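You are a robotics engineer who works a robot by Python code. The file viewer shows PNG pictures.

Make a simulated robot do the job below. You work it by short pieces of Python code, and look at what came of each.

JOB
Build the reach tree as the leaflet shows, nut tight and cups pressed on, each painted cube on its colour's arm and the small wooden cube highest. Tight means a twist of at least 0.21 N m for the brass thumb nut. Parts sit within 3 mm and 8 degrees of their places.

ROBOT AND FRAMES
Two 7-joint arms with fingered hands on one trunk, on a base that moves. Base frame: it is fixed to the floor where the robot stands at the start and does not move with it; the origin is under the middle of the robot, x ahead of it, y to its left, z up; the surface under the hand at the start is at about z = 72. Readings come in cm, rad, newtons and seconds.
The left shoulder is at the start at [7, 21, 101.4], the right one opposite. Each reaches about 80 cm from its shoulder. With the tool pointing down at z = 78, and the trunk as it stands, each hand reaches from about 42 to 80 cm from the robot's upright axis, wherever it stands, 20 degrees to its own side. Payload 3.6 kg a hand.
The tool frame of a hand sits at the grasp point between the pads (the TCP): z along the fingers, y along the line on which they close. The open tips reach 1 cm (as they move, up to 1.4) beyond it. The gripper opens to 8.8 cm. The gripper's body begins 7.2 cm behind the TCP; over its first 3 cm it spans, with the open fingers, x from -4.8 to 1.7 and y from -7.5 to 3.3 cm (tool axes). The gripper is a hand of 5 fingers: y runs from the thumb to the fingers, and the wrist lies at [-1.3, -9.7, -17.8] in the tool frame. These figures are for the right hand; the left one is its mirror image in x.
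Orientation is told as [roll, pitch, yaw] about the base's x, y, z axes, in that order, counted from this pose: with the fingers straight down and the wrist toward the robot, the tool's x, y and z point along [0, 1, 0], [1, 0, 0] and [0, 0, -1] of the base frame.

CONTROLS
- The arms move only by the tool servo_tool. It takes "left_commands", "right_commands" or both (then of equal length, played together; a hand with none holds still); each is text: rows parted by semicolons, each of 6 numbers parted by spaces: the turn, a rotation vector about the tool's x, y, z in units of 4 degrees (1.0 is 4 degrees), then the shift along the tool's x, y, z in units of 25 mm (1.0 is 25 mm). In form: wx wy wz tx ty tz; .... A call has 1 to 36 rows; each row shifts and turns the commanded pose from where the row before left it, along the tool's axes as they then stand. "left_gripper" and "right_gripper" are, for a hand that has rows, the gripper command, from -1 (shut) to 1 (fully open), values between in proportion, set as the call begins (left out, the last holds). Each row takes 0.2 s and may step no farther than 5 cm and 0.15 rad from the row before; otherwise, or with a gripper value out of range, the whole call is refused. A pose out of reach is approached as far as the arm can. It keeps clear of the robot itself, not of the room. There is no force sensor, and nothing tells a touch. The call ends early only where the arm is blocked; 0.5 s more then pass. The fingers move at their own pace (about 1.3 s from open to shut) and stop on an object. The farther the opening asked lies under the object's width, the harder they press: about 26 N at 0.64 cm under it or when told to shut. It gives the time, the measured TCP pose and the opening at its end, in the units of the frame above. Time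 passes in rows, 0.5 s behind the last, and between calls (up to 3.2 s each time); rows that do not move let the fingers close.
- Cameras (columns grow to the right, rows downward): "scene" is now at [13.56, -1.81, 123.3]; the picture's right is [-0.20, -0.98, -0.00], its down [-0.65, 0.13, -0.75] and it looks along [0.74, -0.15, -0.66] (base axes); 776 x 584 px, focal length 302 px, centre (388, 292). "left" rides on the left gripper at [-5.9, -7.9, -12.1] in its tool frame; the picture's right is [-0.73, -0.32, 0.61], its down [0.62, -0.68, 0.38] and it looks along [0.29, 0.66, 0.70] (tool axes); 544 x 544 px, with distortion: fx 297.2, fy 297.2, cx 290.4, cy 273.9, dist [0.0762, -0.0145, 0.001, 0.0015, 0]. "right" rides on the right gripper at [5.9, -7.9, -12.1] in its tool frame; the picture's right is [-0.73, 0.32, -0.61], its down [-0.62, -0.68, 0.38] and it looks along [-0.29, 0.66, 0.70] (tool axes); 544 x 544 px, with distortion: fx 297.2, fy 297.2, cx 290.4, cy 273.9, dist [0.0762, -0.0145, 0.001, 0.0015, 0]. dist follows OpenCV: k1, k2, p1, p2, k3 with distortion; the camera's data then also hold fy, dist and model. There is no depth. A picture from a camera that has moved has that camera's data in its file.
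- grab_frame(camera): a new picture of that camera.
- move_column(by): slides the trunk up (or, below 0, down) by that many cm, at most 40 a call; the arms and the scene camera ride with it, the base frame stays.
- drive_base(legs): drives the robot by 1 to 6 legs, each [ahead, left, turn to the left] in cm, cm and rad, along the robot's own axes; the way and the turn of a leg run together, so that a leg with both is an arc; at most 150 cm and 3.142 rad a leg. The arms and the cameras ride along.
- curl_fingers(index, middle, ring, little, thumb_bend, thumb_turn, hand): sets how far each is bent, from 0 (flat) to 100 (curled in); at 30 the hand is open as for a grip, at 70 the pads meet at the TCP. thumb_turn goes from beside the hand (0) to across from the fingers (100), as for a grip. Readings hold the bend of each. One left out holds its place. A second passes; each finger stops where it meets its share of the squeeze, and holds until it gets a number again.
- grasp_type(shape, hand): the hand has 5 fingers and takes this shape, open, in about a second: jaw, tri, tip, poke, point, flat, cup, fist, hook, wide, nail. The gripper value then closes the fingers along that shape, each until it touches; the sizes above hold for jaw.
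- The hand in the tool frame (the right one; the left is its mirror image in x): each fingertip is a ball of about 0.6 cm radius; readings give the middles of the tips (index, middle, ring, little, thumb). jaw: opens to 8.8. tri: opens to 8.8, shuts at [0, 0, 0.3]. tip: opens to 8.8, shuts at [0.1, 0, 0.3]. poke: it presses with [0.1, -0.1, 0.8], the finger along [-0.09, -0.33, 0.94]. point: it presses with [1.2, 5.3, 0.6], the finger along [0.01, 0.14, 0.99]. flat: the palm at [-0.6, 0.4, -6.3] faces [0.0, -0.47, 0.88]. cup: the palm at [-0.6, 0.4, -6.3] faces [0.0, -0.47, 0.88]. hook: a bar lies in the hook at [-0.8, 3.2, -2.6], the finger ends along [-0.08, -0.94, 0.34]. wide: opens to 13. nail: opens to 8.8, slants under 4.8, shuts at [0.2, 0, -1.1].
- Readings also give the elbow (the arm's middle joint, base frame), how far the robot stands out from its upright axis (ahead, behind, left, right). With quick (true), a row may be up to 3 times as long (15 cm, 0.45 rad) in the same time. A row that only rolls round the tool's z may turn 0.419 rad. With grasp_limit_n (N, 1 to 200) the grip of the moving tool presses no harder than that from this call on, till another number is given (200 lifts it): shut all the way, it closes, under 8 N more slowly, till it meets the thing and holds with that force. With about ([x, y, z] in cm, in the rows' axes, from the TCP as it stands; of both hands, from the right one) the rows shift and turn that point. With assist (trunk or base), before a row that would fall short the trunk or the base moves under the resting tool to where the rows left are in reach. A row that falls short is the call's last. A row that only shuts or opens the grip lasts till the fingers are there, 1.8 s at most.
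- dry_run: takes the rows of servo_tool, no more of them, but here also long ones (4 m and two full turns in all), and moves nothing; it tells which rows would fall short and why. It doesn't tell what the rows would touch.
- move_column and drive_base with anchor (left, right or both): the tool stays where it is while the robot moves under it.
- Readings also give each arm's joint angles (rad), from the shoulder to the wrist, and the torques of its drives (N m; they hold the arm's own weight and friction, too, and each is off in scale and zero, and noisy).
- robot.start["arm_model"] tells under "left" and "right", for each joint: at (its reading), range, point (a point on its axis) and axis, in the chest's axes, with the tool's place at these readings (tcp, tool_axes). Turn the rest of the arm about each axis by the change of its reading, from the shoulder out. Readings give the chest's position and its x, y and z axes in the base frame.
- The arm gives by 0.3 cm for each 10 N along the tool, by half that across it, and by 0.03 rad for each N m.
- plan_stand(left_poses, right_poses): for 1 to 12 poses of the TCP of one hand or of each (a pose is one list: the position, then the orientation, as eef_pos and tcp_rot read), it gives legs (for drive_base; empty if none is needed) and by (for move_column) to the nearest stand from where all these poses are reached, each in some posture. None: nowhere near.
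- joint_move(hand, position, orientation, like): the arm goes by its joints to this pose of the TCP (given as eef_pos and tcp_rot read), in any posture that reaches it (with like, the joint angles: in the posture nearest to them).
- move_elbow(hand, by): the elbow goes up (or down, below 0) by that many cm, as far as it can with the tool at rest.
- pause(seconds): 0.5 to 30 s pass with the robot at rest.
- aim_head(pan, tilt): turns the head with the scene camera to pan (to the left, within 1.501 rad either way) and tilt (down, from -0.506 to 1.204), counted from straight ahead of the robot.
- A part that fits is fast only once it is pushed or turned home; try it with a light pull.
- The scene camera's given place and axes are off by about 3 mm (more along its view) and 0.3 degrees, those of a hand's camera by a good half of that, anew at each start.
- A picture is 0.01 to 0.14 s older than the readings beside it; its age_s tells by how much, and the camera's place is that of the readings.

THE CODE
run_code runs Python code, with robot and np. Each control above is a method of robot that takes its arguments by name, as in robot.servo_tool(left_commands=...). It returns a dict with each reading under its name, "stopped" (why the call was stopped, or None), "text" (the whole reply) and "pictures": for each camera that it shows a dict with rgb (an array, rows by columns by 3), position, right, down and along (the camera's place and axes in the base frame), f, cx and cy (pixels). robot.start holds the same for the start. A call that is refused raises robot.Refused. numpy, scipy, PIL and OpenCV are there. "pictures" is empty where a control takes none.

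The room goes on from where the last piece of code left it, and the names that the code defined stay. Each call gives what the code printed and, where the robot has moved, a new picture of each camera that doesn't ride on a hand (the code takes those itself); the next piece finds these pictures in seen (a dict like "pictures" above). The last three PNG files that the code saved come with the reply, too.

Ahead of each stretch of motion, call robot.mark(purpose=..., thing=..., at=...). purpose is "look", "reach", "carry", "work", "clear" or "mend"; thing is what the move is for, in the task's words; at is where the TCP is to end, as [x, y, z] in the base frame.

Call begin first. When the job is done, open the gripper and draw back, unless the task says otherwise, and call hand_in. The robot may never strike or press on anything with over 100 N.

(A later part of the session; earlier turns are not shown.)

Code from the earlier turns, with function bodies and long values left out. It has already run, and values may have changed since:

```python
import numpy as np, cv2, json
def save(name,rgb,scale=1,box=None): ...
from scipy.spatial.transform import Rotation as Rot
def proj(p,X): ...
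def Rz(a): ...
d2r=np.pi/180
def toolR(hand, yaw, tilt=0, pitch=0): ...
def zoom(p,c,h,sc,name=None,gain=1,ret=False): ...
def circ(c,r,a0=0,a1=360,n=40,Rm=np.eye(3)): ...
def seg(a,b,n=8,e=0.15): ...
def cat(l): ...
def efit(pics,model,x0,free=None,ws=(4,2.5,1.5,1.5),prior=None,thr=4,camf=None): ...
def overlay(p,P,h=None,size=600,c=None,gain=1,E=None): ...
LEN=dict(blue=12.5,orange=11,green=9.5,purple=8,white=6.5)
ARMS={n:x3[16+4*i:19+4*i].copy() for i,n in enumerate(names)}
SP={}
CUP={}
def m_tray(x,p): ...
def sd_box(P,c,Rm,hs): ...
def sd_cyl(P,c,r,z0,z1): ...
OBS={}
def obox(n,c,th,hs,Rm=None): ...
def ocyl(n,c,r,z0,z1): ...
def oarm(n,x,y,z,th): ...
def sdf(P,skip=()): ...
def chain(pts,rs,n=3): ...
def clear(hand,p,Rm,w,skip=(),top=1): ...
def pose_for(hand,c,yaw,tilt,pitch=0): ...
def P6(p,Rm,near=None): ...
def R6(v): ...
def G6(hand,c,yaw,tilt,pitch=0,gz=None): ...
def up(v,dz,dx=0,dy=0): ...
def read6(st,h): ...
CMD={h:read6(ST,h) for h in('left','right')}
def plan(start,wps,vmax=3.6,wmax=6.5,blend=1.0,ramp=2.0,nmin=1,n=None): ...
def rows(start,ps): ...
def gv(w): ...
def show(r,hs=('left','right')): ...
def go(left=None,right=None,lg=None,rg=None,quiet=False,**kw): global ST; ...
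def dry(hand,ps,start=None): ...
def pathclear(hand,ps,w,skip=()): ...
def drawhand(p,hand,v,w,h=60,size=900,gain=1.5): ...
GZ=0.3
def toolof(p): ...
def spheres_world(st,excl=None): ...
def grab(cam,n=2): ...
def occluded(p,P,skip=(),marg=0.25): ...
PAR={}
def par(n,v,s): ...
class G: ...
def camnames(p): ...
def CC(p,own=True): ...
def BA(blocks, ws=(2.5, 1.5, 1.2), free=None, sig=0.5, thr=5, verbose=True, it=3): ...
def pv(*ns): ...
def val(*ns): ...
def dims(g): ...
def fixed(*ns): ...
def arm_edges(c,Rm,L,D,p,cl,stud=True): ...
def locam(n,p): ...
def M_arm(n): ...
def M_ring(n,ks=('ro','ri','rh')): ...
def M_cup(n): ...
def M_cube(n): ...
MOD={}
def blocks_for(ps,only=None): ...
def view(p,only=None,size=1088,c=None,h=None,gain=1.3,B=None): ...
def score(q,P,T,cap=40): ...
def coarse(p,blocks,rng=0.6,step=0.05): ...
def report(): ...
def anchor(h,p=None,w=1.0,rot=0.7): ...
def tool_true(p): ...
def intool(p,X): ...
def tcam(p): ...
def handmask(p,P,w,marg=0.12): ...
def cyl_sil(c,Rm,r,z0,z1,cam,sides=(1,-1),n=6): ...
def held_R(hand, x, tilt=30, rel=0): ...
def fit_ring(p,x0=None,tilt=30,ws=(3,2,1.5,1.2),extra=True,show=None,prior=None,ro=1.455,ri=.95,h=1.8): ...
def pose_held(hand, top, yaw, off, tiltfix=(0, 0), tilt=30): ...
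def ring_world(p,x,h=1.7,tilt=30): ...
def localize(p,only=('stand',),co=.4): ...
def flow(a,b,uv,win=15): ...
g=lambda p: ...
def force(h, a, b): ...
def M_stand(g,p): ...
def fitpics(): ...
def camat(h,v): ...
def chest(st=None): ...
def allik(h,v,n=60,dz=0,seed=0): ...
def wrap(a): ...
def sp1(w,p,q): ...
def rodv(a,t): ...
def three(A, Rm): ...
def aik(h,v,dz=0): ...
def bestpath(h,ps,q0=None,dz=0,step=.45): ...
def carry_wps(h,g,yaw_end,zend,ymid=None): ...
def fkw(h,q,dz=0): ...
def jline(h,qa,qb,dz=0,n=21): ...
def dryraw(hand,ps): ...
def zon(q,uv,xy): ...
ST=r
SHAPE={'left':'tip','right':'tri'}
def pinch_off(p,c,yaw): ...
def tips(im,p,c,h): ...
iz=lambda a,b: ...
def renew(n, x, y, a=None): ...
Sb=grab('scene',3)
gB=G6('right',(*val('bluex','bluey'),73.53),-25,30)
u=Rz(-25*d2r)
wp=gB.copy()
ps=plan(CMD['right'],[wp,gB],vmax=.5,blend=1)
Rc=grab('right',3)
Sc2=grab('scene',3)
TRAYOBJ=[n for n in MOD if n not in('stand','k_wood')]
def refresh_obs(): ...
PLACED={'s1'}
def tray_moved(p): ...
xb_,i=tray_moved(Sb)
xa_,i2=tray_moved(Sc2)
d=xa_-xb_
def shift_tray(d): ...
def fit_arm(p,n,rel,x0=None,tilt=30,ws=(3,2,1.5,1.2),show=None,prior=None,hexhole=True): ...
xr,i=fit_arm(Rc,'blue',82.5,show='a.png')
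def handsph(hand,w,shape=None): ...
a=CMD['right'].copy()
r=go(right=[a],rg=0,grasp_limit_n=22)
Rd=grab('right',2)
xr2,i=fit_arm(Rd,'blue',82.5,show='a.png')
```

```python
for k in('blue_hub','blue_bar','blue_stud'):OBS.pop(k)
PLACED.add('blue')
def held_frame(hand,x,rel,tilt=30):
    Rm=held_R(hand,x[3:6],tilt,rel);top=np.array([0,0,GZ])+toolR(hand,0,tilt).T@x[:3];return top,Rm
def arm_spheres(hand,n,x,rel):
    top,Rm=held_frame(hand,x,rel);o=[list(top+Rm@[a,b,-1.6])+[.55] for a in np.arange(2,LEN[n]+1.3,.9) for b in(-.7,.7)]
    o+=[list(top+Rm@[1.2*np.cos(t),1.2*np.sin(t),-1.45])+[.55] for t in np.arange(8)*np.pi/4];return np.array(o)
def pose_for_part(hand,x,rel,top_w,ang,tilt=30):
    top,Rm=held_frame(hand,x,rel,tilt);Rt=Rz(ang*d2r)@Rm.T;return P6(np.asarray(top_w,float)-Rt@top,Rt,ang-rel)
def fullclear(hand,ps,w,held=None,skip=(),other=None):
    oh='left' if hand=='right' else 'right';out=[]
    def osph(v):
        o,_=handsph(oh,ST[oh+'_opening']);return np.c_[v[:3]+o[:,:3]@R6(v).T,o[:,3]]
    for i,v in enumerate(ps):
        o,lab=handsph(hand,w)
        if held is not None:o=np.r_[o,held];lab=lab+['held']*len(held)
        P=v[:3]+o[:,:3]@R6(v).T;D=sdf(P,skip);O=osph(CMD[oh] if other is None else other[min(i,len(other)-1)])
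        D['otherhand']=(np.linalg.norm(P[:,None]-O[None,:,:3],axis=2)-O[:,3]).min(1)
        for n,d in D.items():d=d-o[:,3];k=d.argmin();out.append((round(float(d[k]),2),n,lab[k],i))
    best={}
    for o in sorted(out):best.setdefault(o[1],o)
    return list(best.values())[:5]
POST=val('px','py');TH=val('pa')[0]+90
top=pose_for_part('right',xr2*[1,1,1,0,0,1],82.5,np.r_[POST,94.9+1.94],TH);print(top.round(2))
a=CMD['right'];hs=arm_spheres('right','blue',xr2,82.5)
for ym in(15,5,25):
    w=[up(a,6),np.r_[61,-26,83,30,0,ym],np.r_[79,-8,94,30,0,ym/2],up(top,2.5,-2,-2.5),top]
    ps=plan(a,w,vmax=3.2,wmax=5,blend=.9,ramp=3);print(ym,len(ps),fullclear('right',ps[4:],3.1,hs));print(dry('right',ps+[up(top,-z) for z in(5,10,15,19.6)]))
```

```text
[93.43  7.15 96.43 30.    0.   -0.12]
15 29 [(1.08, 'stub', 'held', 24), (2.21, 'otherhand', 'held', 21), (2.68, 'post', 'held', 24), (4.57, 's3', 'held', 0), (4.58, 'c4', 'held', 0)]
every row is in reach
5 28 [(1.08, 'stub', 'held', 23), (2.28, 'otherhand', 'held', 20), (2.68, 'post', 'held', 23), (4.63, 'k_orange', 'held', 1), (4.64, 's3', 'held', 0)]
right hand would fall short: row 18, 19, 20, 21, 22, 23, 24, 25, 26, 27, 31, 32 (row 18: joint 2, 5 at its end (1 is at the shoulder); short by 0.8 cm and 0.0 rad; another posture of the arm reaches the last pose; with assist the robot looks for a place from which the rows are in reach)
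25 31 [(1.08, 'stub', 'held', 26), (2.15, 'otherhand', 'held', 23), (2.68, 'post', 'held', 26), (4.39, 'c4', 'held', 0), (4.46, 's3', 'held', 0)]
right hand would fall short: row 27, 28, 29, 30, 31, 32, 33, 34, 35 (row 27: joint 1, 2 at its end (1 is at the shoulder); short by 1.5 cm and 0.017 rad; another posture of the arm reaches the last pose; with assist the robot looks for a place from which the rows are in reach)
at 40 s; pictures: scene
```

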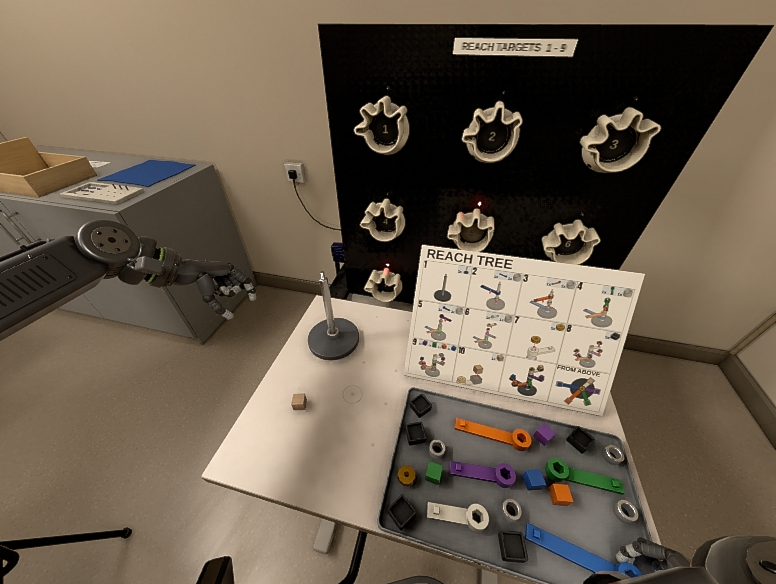

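```python
for (x,y,z) in((61,-26,83),(61,-26,81),(61,-26,85),(58,-29,82),(63,-24,83),(60,-23,82),(64,-29,84)):
    s=''
    for ym in(0,5,10,15,20,25):
        w=[up(a,6),np.r_[x,y,z,30,0,ym],np.r_[79,-8,94,30,0,ym/2],up(top,2.5,-2,-2.5),top]
        ps=plan(a,w,vmax=3.2,wmax=5,blend=.9,ramp=3);t=dry('right',ps+[up(top,-z) for z in(10,19.6)])
        s+=f' {ym}:'+('ok' if 'every' in t else t.split('(row ')[1][:22].replace(' at its',''))+' |'
    print((x,y,z),s)
```

```text
(61, -26, 83)  0:18: joint 2, 5  | 5:18: joint 2, 5  | 10:19: joint 2, 5  | 15:ok | 20:26: joint 1, 2  | 25:27: joint 1, 2  |
(61, -26, 81)  0:18: joint 2, 5  | 5:19: joint 2, 5  | 10:19: joint 2, 5  | 15:ok | 20:26: joint 1, 2  | 25:27: joint 1, 2  |
(61, -26, 85)  0:18: joint 2, 5  | 5:18: joint 2, 5  | 10:19: joint 2, 5  | 15:ok | 20:26: joint 1, 2  | 25:27: joint 1, 2  |
(58, -29, 82)  0:18: joint 2, 5  | 5:ok | 10:ok | 15:ok | 20:27: joint 1, 2  | 25:28: joint 1, 2  |
(63, -24, 83)  0:18: joint 2, 5  | 5:18: joint 2, 5  | 10:19: joint 2, 5  | 15:20: joint 2, 5  | 20:25: joint 1, 2  | 25:26: joint 1, 2  |
(60, -23, 82)  0:7: joint 4 end  | 5:18: joint 2, 5  | 10:19: joint 2, 5  | 15:20: joint 2, 5  | 20:ok | 25:27: joint 1, 2  |
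(64, -29, 84)  0:18: joint 2, 5  | 5:ok | 10:ok | 15:25: joint 1, 2  | 20:26: joint 1, 2  | 25:27: joint 1, 2  |
at 40 s; pictures: scene
```

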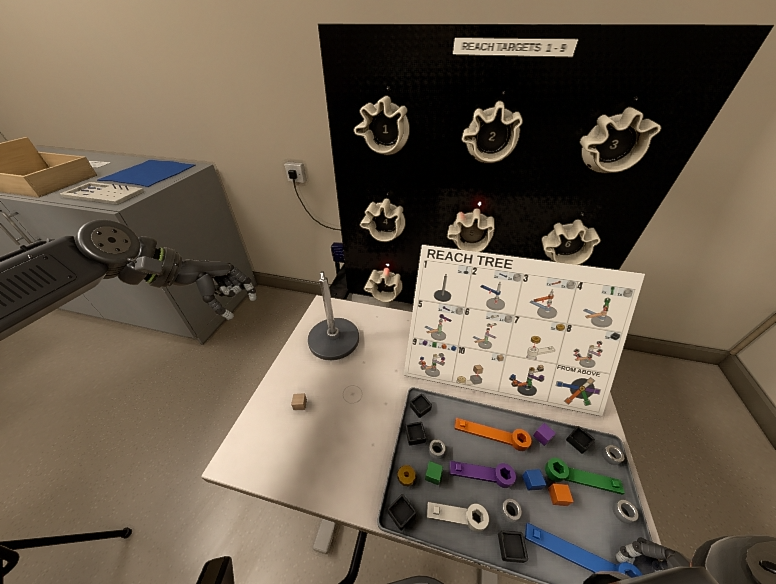

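```python
mid=np.r_[79,-8,94,30,0,5]
ps=plan(a,[up(a,6),np.r_[58,-29,82,30,0,10],mid],vmax=3.0,wmax=5,blend=.9,ramp=3)
t=dry('right',ps+[up(top,2.5,-2,-2.5),top]+[up(top,-z) for z in(10,19.6)]);print(len(ps),t,fullclear('right',ps[4:],3.1,hs))
if 'every' in t:
    robot.mark(purpose='carry',thing='blue arm',at=[93.4,7.2,76.8])
    r=go(right=ps)
    Re=grab('right',3);xr3,i=fit_arm(Re,'blue',82.5,x0=xr2,show='a.png');print(xr3.round(2),i)
```

```text
23 every row is in reach [(4.39, 'c4', 'held', 0), (4.39, 's3', 'held', 0), (4.41, 'k_orange', 'held', 2), (4.76, 'k_blue', 'held', 3), (4.99, 'white_hub', 'held', 2)]
TEXT ["right joints allow a turn about the tool's z of: [2.269, -2.094]"]
right at [78.78 -7.66 93.8  29.85  0.4   5.5 ] err [-0.22  0.34 -0.2  -0.15  0.4   0.5 ] open 2.6 
   q [0.923, 0.974, -0.89, 2.143, 1.019, -1.112, 1.194] elbow [54.05, -42.02, 100.79]
stopped None t 45.8 chest [28.14, 1.46, 111.37]
[-0.2  -0.02  0.59 -2.21 -1.14 -0.36] {'n': 74, 'sd': np.float64(0.26), 'se': array([0.022, 0.006, 0.037, 0.145, 0.357, 0.117])}
at 46 s; pictures: scene, a.png
```

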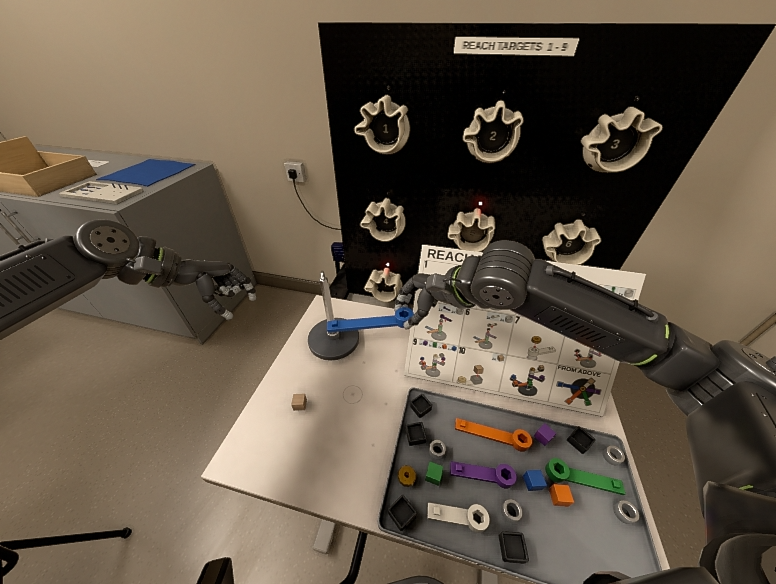

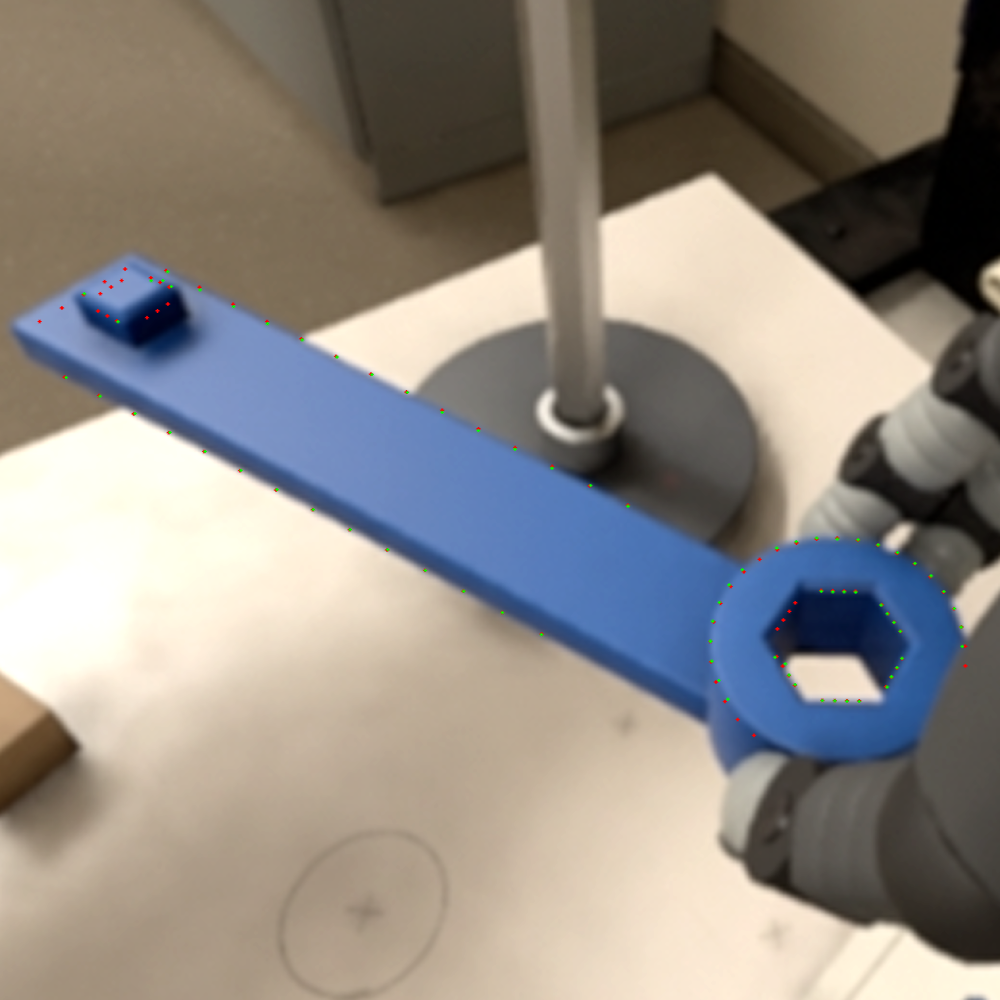

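```python
print(r['right_fingertips'],r['right_bend'])
def fit_arm(p,n,rel,x0=None,tilt=30,ws=(2.5,1.5,1.2),show=None,prior=None,hexhole=True,search=True):
    hand=p['cam'];q=tcam(p);Lv=toolR(hand,0,tilt).T;w=p['st'][hand+'_opening'];D=dims(G());w=max(w,3.1)
    cl=(Lv@Rz(rel*d2r)).T@(q['position']-np.array([0,0,GZ])+Lv[:,2]*1.2)
    def full(x):
        Rm=held_R(hand,x[3:6],tilt,rel);top=np.array([0,0,GZ])+Lv@x[:3];c=top-Rm[:,2]*D['H']
        P,T=arm_edges(c,Rm,LEN[n],D,q,cl)
        if not hexhole:P,T=np.r_[P[:36],P[60:]],np.r_[T[:36],T[60:]]
        return P,T
    x=np.array([0,0,.7,0,0,0.] if x0 is None else x0,float)
    if search:
        k=~handmask(p,full(x)[0],w);s=np.arange(-.5,.51,.07) if x0 is None else np.arange(-.2,.21,.05)
        best=max(((score(q,*[u[k][:60] for u in full(x+[a,b,0,0,0,0])]),a,b) for a in s for b in s));x[:2]+=best[1:]
        ax=np.array([-np.sin(rel*d2r),np.cos(rel*d2r),0]);s=np.arange(-5,5.1,.5)
        best=max(((score(q,*[u[k] for u in full(x+np.r_[0,0,0,ax*b+[0,0,a]])]),a,b) for a in s for b in s));x[3:]+=ax*best[2]+[0,0,best[1]]
    for ww in ws:
        k=~handmask(p,full(x)[0],w);m=lambda x,pp:tuple(u[k] for u in full(x))
        x,i=efit([q],m,x,ws=(ww,),prior=prior)
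    if show:
        P=m(x,q)[0];uv=proj(q,P);P=P[(uv.min(1)>0)&(uv.max(1)<544)];save(show,overlay(q,P,size=1000,gain=1.2,E=efit.E[0]))
    return x,i
xr3,i=fit_arm(Re,'blue',82.5,x0=xr2,show='a.png');print(xr3.round(2),i)
xr2,i=fit_arm(Rd,'blue',82.5,x0=xr2);print(xr2.round(2),i)
save('b.png',np.hstack([zoom(p,(230,330),60,5.5,gain=1.3)[0] for p in(Rd,Re)]))
```

```text
[[0.71, 1.86, 0.27], [-0.82, 1.93, 0.26], [-2.07, -0.33, -5.53], [-3.08, -0.5, -5.92], [-0.13, -2.04, 0.19]] [59.0, 59.0, 100.0, 100.0, 58.0, 100.0]
[-0.2  -0.02  0.61 -1.31 -0.56 -0.1 ] {'n': 81, 'sd': np.float64(0.32), 'se': array([0.027, 0.008, 0.045, 0.154, 0.498, 0.134])}
[-0.28  0.    0.67  0.1  -1.45  0.55] {'n': 86, 'sd': np.float64(0.27), 'se': array([0.024, 0.006, 0.039, 0.165, 0.406, 0.102])}
at 46 s; pictures: a.png, b.png
```

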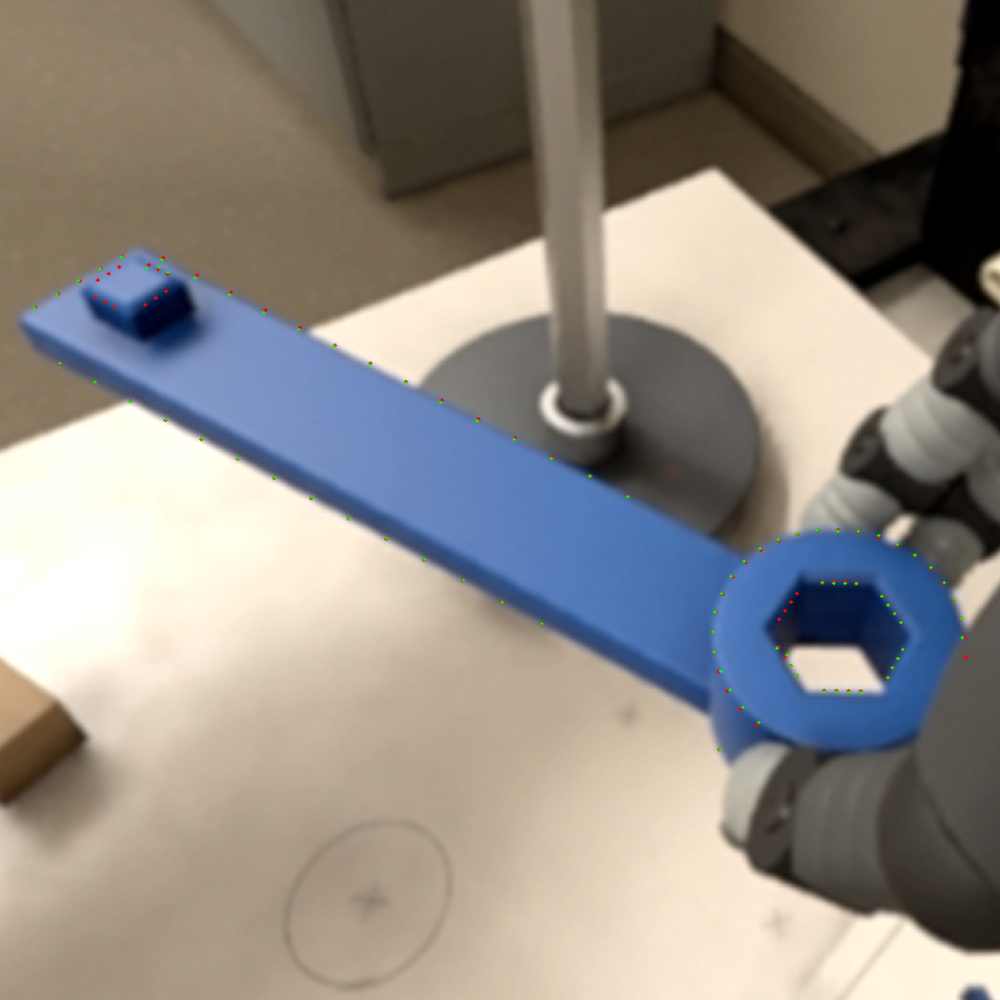

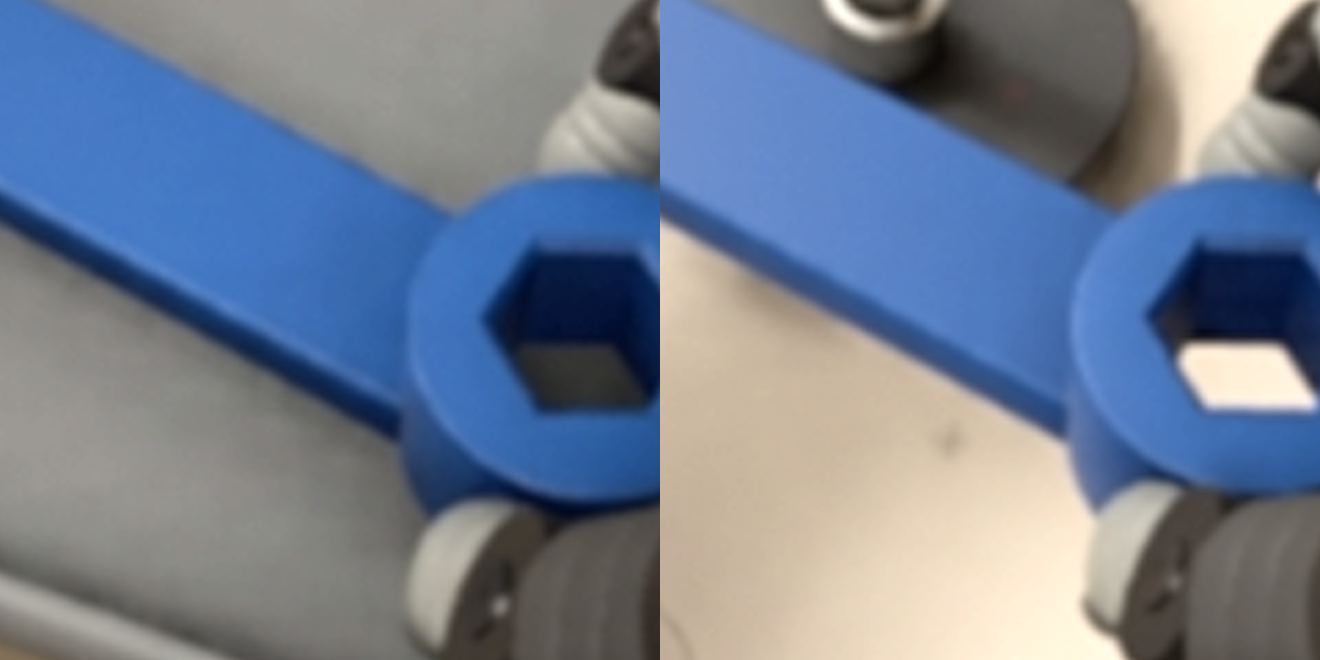

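```python
def put_obs(n,c,Rm,D=None):
    D=OBS if D is None else D;L=LEN[n]
    D[n+'_hub']=('c',np.array(c[:2],float),1.7,c[2],c[2]+2.0);D[n+'_bar']=('b',c+Rm@[(L+1.4)/2,0,.35],Rm,np.array([(L+1.4)/2,1.1,.35]));D[n+'_stud']=('b',c+Rm@[L,0,1],Rm,np.array([.45,.45,.35]))
def part_world(p,x,rel,tilt=30):
    t,Rt=tool_true(p);top,Rm=held_frame(p['cam'],x,rel,tilt);return t+Rt@top,Rt@Rm
Re['zlo']=75.6;tw,Rw=part_world(Re,xr3,82.5);put_obs('h_blue'[2:],tw-Rw[:,2]*1.94,Rw,Re['obs'])
for k in('blue_hub','blue_bar','blue_stud'):Re['obs']['h'+k]=Re['obs'].pop(k)
localize(Re);anchor('right',Re)
top=pose_for_part('right',xr3*[1,1,1,1,.5,1],82.5,np.r_[POST,94.9+1.94],TH);print(top.round(2))
ps=plan(CMD['right'],[np.r_[86,-2.5,97.5,top[3:]],up(top,1.8,-1.2,-1.8),top],vmax=2.6,wmax=5,blend=.8,ramp=2.5);print(len(ps),fullclear('right',ps,3.1,hs),dry('right',ps+[up(top,-19.6)]))
r=go(right=ps)
Rf=grab('right',3);Lf2=grab('left',3);save('a.png',Rf['rgb'],2);save('b.png',Lf2['rgb'],2)
```

```text
loc n 122 sd 0.31 own [-0.05  0.02  0.06 -0.01  0.01  0.04] tool [78.82 -7.64 93.76 29.88  0.29  5.47] cmd [79. -8. 94. 30.  0.  5.]
anchor right [-0.19  0.35 -0.23 -0.13  0.33  0.48]
[93.35  7.18 96.49 31.31  0.28  0.53]
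12 [(1.08, 'stub', 'held', 11), (2.39, 'otherhand', 'held', 8), (2.72, 'post', 'held', 11), (9.92, 'leaflet', 'curled', 4), (11.98, 'panel', 'curled', 11)] every row is in reach
TEXT ["right joints allow a turn about the tool's z of: [1.222, -1.571]"]
right at [93.32  7.24 96.46 31.46  0.29  0.52] err [-0.03  0.06 -0.03  0.14  0.01 -0.01] open 2.55 
   q [1.216, 0.323, -1.011, 1.381, 0.862, -1.134, 1.145] elbow [65.35, -24.5, 102.71]
stopped None t 49.2 chest [28.19, 1.58, 111.55]
at 49 s; pictures: scene, a.png, b.png
```

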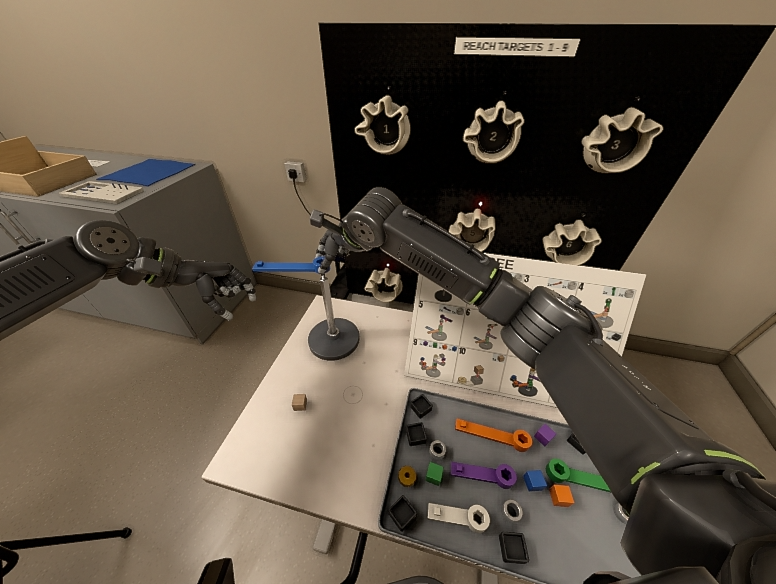

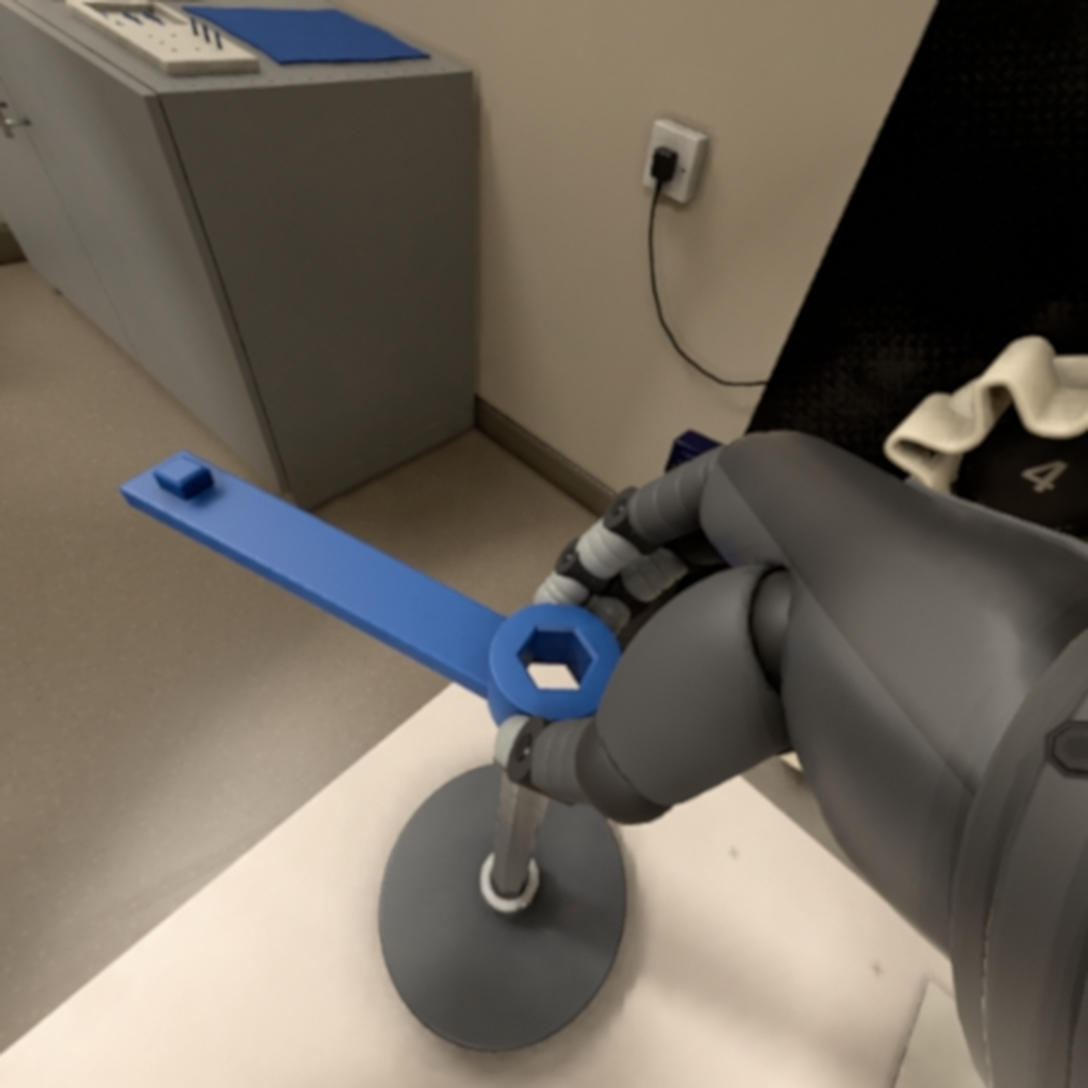

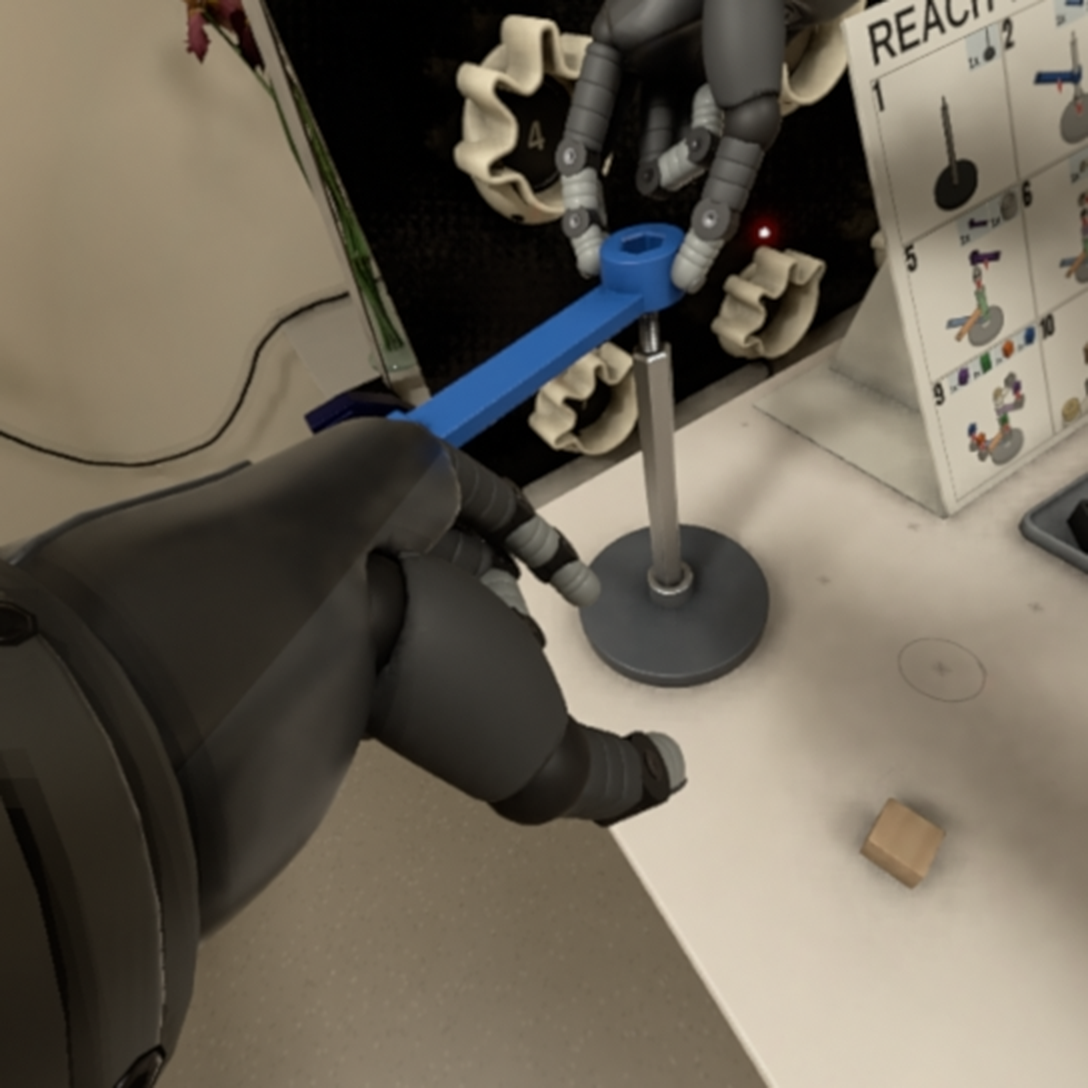

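```python
HN=['hx','hy','hz','hrx','hry','ha']
def hpose(g=None):
    v=g(*HN) if g else val(*HN);return np.array(v[:3]),Rot.from_rotvec(np.radians([v[3],v[4],0])).as_matrix()@Rz(v[5]*d2r)
def M_held(n):
    def m(g,p):
        top,Rm=hpose(g);v=fixed(*HN);cl=Rz(v[5]*d2r).T@(p['position']-np.array(v[:3])+[0,0,1.9]);D=dims(g);c=top-Rm[:,2]*D['H']
        P,T=arm_edges(c,Rm,LEN[n],D,p,cl)
        if np.hypot(cl[0],cl[1])>cl[2]:
            az=np.degrees(np.arctan2(cl[1],cl[0]));e=[(P,T)]
            for s in(1,-1):
                t=(az+s*88)*d2r;u=D['R']*np.array([np.cos(t),np.sin(t),0]);e.append(seg(c+Rm@(u+[0,0,.8]),c+Rm@(u+[0,0,1.8]),5))
            P,T=cat(e)
        return P,T
    return m
def M_heldring(g,p):
    top,Rm=hpose(g);v=fixed(*HN);h=1.68;c=top-Rm[:,2]*h;d=p['position']-np.array(v[:3]);a=np.degrees(np.arctan2(d[1],d[0]));ro,ri=g('ro','ri')
    e=[circ(top,ro,a+80,a+280,30,Rm),circ(top,ri,a-80,a+80,20,Rm)]
    for s in(1,-1):
        t=(a+s*86)*d2r;u=ro*np.array([np.cos(t),np.sin(t),0]);e.append(seg(c+Rm@(u+[0,0,.1]),c+Rm@(u+[0,0,1.6]),8))
    if np.hypot(d[0],d[1])>d[2]:e.append(circ(c,ro,a-70,a+70,16,Rm))
    else:e+=[circ(top,ri,a+100,a+260,12,Rm),circ(c,ri,a+135,a+225,10,Rm)]
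    return cat(e)
STACK=75.3
def measure(n,own,others,x,rel=0,show=True,co=.3):
    # own: picture of the holding hand; x: in-hand pose
    ring=n=='ring';pics=[own]+list(others)
    tw,Rw=part_world(own,np.r_[x,0][:6],rel)
    for p in pics:
        p['zlo']=STACK+.4;p['obs']=dict(p['obs']);p['hide_top']=p is own or tw[2]<95.2
        if ring:p['obs']['held']=('c',tw[:2].copy(),1.45,tw[2]-1.75,tw[2])
        else:
            D={};put_obs(n,tw-Rw[:,2]*1.94,Rw,D);p['obs'].update({'h'+k:v for k,v in D.items()})
        bl=blocks_for([p],['stand']+TREE);coarse(p,bl,co);ow=camnames(p)[1];BA(bl,ws=(2,1.5),free=lambda k:k in ow,verbose=False)
    tw,Rw=part_world(own,np.r_[x,0][:6],rel)
    for k,v,s in zip(HN,list(tw)+[-np.degrees(Rw[1,2]),np.degrees(Rw[0,2]),0 if ring else np.degrees(np.arctan2(Rw[1,0],Rw[0,0]))],[.3,.3,.3,2,2,3]):par(k,v,s)
    one=tw.copy();sk=('held',) if ring else tuple('h'+n+k for k in('_hub','_bar','_stud'))
    m=M_heldring if ring else M_held(n);bl=blocks_for(pics,['stand']+TREE)+[(p,m,sk) for p in pics];ow=sum((camnames(p)[1] for p in pics),[])
    BA(bl,ws=(3,2,1.5,1.2),free=lambda k:k in ow or k in HN,verbose=False)
    top,Rm=hpose();bot=top-Rm[:,2]*(1.74 if ring else 1.94);off=bot[:2]-val('px','py');ang=val('ha')[0]
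    print('one cam',(one[:2]-val('px','py')).round(2),one[2].round(2),'| joint top',(top[:2]-val('px','py')).round(2),'bot',off.round(3),'zbot',bot[2].round(2),'tilt',val('hrx','hry').round(1),'dir',round(ang,1),'vs flats',round((ang-val('pa')[0])%60-30,1),'se',np.round([BA.se.get(k,0) for k in HN],2))
    if show:save('a.png',np.hstack([view(p,c=proj(CC(p),top-[0,0,1]),h=(55 if p is own else 36),size=700) for p in pics[:2]]))
    return bot,Rm
TREE=[]
def retarget(hand,bot,Rm,zbot,ang=None,rot=1.0,xy=None):
    # new commanded pose that moves the held part's underside centre to the post's axis at zbot, level, at direction ang
    v=CMD[hand];z=Rm[:,2];dR=Rot.from_rotvec(rot*np.cross(z,[0,0,1.])).as_matrix()
    if ang is not None:dR=Rz(wrap(ang*d2r-np.arctan2(Rm[1,0],Rm[0,0])))@dR
    tgt=np.r_[val('px','py') if xy is None else xy,zbot];return P6(tgt+dR@(v[:3]-bot),dR@R6(v),v[5])
xr4,i=fit_arm(Rf,'blue',82.5,x0=xr3);print(xr4.round(2),i)
bot,Rm=measure('blue',Rf,[Lf2],xr4,82.5)
```

```text
[-0.21 -0.02  0.63  0.36 -0.46  0.36] {'n': 81, 'sd': np.float64(0.34), 'se': array([0.035, 0.009, 0.058, 0.227, 0.552, 0.168])}
one cam [ 0.16 -0.03] 96.68 | joint top [ 0.09 -0.04] bot [0.094 0.005] zbot 94.86 tilt [ 1.3 -0. ] dir 83.0 vs flats 0.1 se [0.02 0.02 0.02 0.14 0.34 0.14]
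at 49 s; pictures: a.png
```

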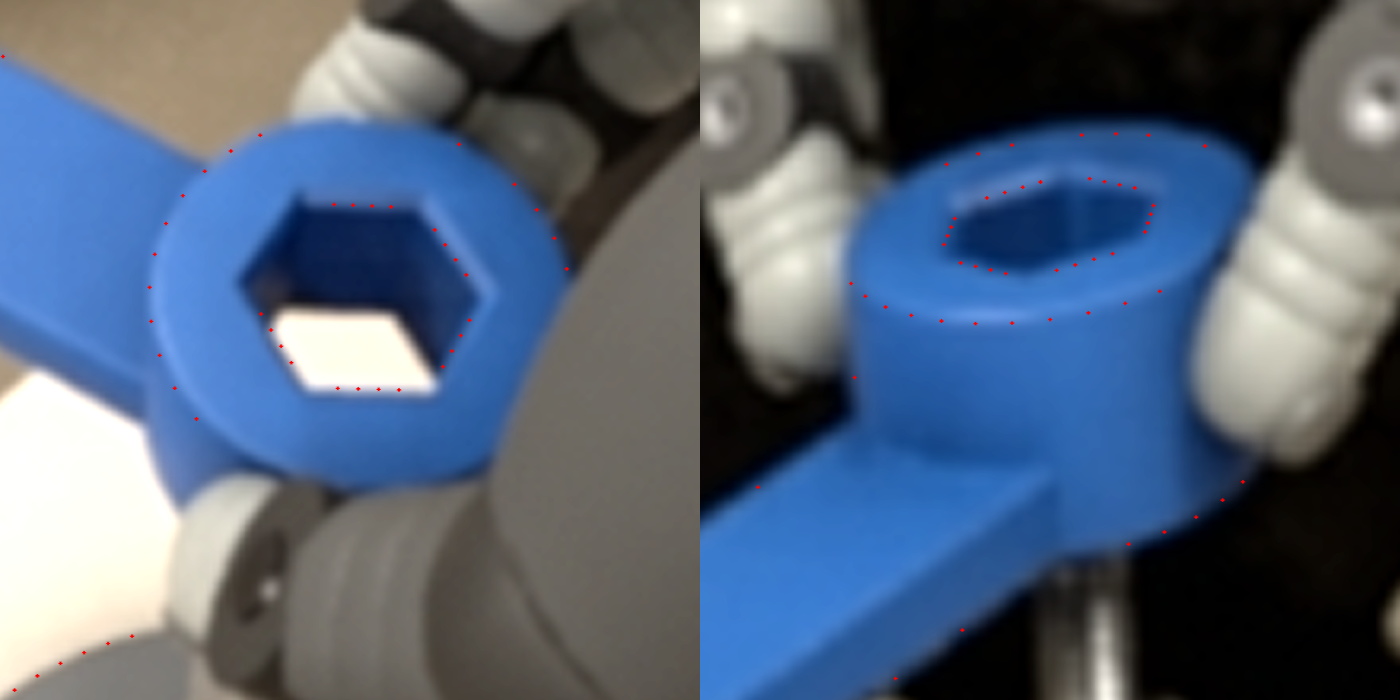

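```python
ref=ST
t1=retarget('right',bot,Rm,93.3,TH,.85);t2=retarget('right',bot,Rm,92.0,TH,.85)
ps=plan(CMD['right'],[t1],vmax=.8,ramp=1);ps=plan(CMD['right'],[t1,t2],vmax=.45,blend=.4,ramp=1)
r=go(right=ps);print(force('right',ref,ST))
Rg=grab('right',3);Lg2=grab('left',3)
xr5,i=fit_arm(Rg,'blue',82.5,x0=xr4,hexhole=False);print(xr5.round(2),i)
bot,Rm=measure('blue',Rg,[Lg2],xr5,82.5)
```

```text
TEXT ["right joints allow a turn about the tool's z of: [1.222, -1.571]"]
right at [93.3   7.23 93.66 30.37  0.34  0.57] err [0.05 0.02 0.03 0.19 0.02 0.17] open 2.55 
   q [1.176, 0.319, -1.028, 1.372, 0.829, -1.105, 1.143] elbow [64.95, -24.31, 101.63]
stopped None t 51.2 chest [28.19, 1.58, 111.55]
[-0.9 -0.8  0.9]
[-0.1   0.01  0.51  0.89  0.43  0.62] {'n': 60, 'sd': np.float64(0.22), 'se': array([0.025, 0.01 , 0.047, 0.16 , 0.274, 0.111])}
one cam [0.15 0.02] 93.8 | joint top [0.2  0.01] bot [0.203 0.062] zbot 91.83 tilt [ 1.5 -0.2] dir 83.6 vs flats 0.7 se [0.02 0.02 0.03 0.16 0.47 0.15]
at 51 s; pictures: scene, a.png
```

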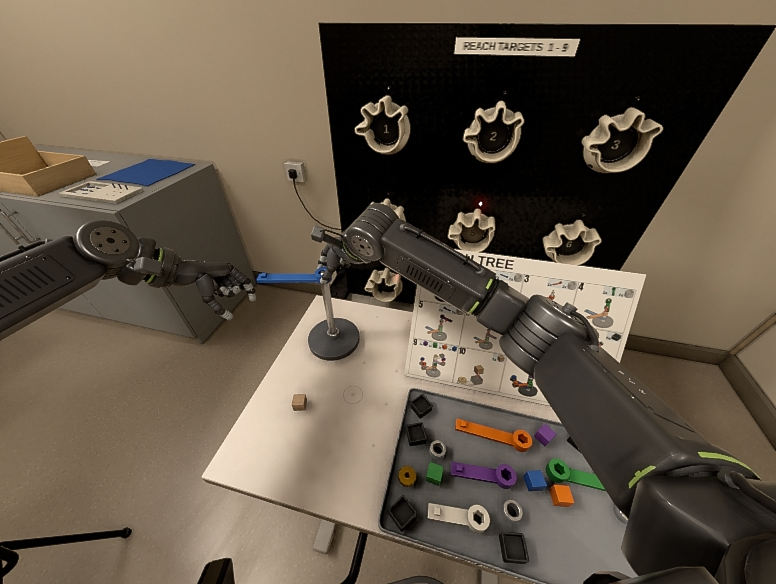

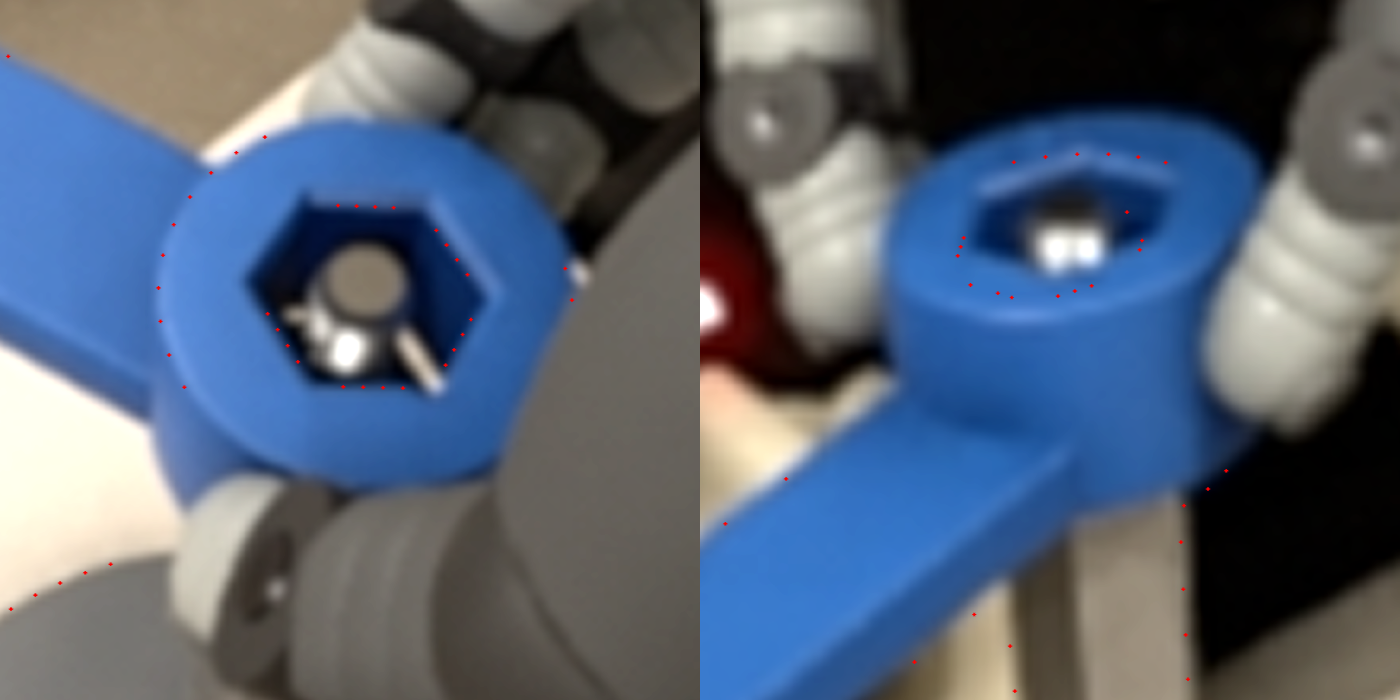

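```python
def measure(n,own,others,x,rel=0,show=True,co=.3):
    ring=n=='ring';pics=[own]+list(others)
    tw,Rw=part_world(own,np.r_[x,0][:6],rel)
    for p in pics:
        p['zlo']=STACK+.4;p['obs']=dict(p['obs']);p['hide_top']=p is own or tw[2]<95.2
        if ring:p['obs']['held']=('c',tw[:2].copy(),1.45,tw[2]-1.75,tw[2])
        else:
            D={};put_obs(n,tw-Rw[:,2]*1.94,Rw,D);p['obs'].update({'h'+k:v for k,v in D.items()})
        bl=blocks_for([p],['stand']+TREE);coarse(p,bl,co);ow=camnames(p)[1];BA(bl,ws=(2,1.5),free=lambda k:k in ow,verbose=False)
    tw,Rw=part_world(own,np.r_[x,0][:6],rel)
    for k,v,s in zip(HN,list(tw)+[-np.degrees(Rw[1,2]),np.degrees(Rw[0,2]),0 if ring else np.degrees(np.arctan2(Rw[1,0],Rw[0,0]))],[.3,.3,.3,2,2,3]):par(k,v,s)
    one=tw.copy();sk=('held',) if ring else tuple('h'+n+k for k in('_hub','_bar','_stud'))
    m=M_heldring if ring else M_held(n);bl=blocks_for(pics,['stand']+TREE)+[(p,m,sk) for p in pics];ow=sum((camnames(p)[1] for p in pics),[])
    if others:
        d=tw-CC(own)['position'];d/=np.linalg.norm(d);l=np.cross(d,[0,0,1.]);l/=np.linalg.norm(l);e=np.cross(d,l);PT_=[]
        for p in others:
            P,T=m(G(),p);k=~occluded(CC(p),P,sk,marg=0);PT_.append((CC(p),P[k],T[k]))
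        b=max((sum(score(q,P+d*s+e*u,T) for q,P,T in PT_),s,u) for s in np.arange(-.5,.51,.05) for u in(-.1,-.05,0,.05,.1))
        for k,u in zip(HN,d*b[1]+e*b[2]/2):PAR[k][0]+=u
    BA(bl,ws=(1.6,1.3,1.2),free=lambda k:k in ow or k in HN,verbose=False)
    top,Rm=hpose();bot=top-Rm[:,2]*(1.74 if ring else 1.94);off=bot[:2]-val('px','py');ang=val('ha')[0]
    print('one cam',(one[:2]-val('px','py')).round(2),one[2].round(2),'| joint top',(top[:2]-val('px','py')).round(2),'bot',off.round(3),'zbot',bot[2].round(2),'tilt',val('hrx','hry').round(1),'dir',round(ang,1),'vs flats',round((ang-val('pa')[0])%60-30,1),'se',np.round([BA.se.get(k,0) for k in HN],2))
    if show:save('a.png',np.hstack([view(p,c=proj(CC(p),top-[0,0,1]),h=(55 if p is own else 36),size=700) for p in pics[:2]]))
    return bot,Rm
bot,Rm=measure('blue',Rg,[Lg2],xr5,82.5)
```

```text
one cam [0.15 0.02] 93.8 | joint top [ 0.   -0.03] bot [-0.011 -0.039] zbot 92.13 tilt [-0.2  0.4] dir 82.7 vs flats -0.2 se [0.02 0.02 0.03 0.14 0.35 0.14]
at 51 s; pictures: a.png
```

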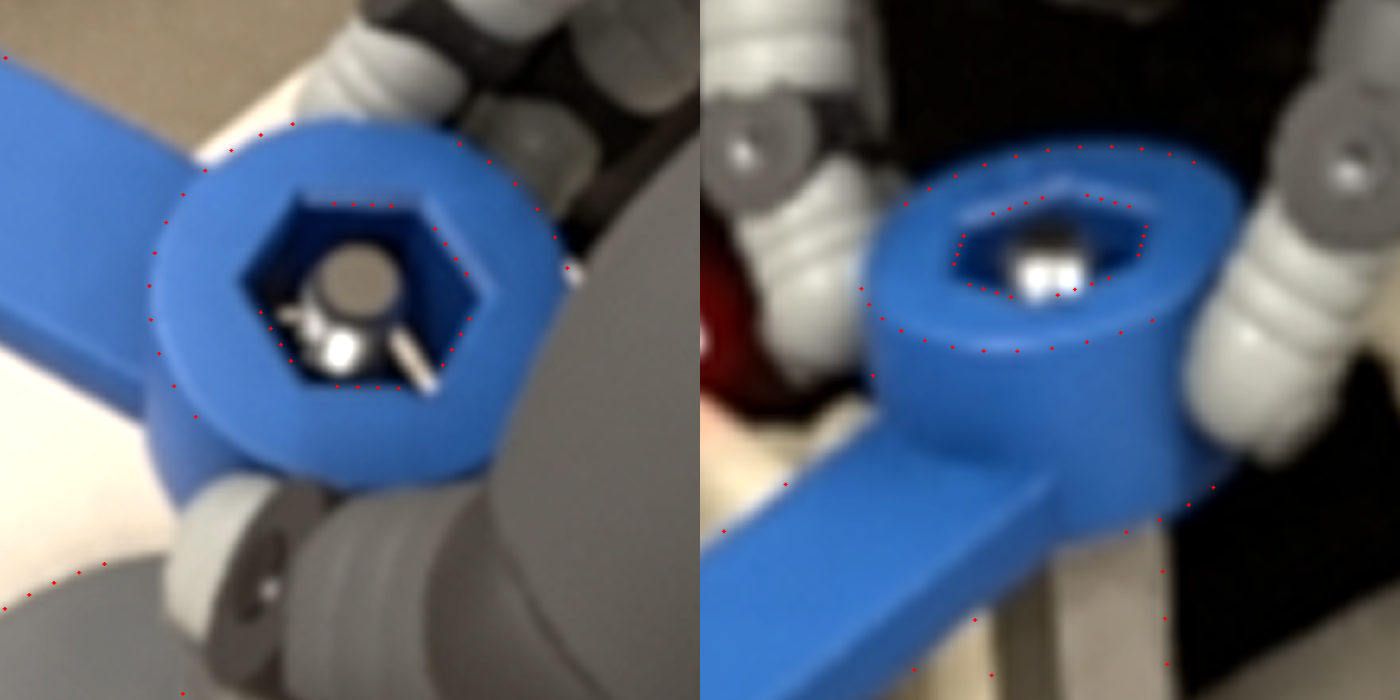

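```python
ref=ST;a=CMD['right']
r=go(right=plan(a,[up(a,-1.0,0,0.03)],vmax=.4,ramp=1));print(force('right',ref,ST))
Rh=grab('right',3);Lh2=grab('left',3)
bot,Rm=measure('blue',Rh,[Lh2],xr4,82.5)
```

```text
TEXT ["right joints allow a turn about the tool's z of: [1.222, -1.571]"]
right at [93.42  7.18 92.65 30.54  0.46  0.52] err [ 0.17 -0.06  0.02  0.36  0.13  0.11] open 2.52 
   q [1.159, 0.321, -1.033, 1.37, 0.815, -1.087, 1.143] elbow [65.0, -24.65, 100.74]
stopped None t 52.4 chest [28.2, 1.6, 111.56]
[1.7 0.9 0.7]
one cam [0.01 0.02] 92.97 | joint top [-0.02  0.  ] bot [0.01  0.035] zbot 91.17 tilt [ 1.  -0.8] dir 82.8 vs flats -0.2 se [0.02 0.02 0.03 0.16 0.41 0.16]
at 52 s; pictures: scene, a.png
```

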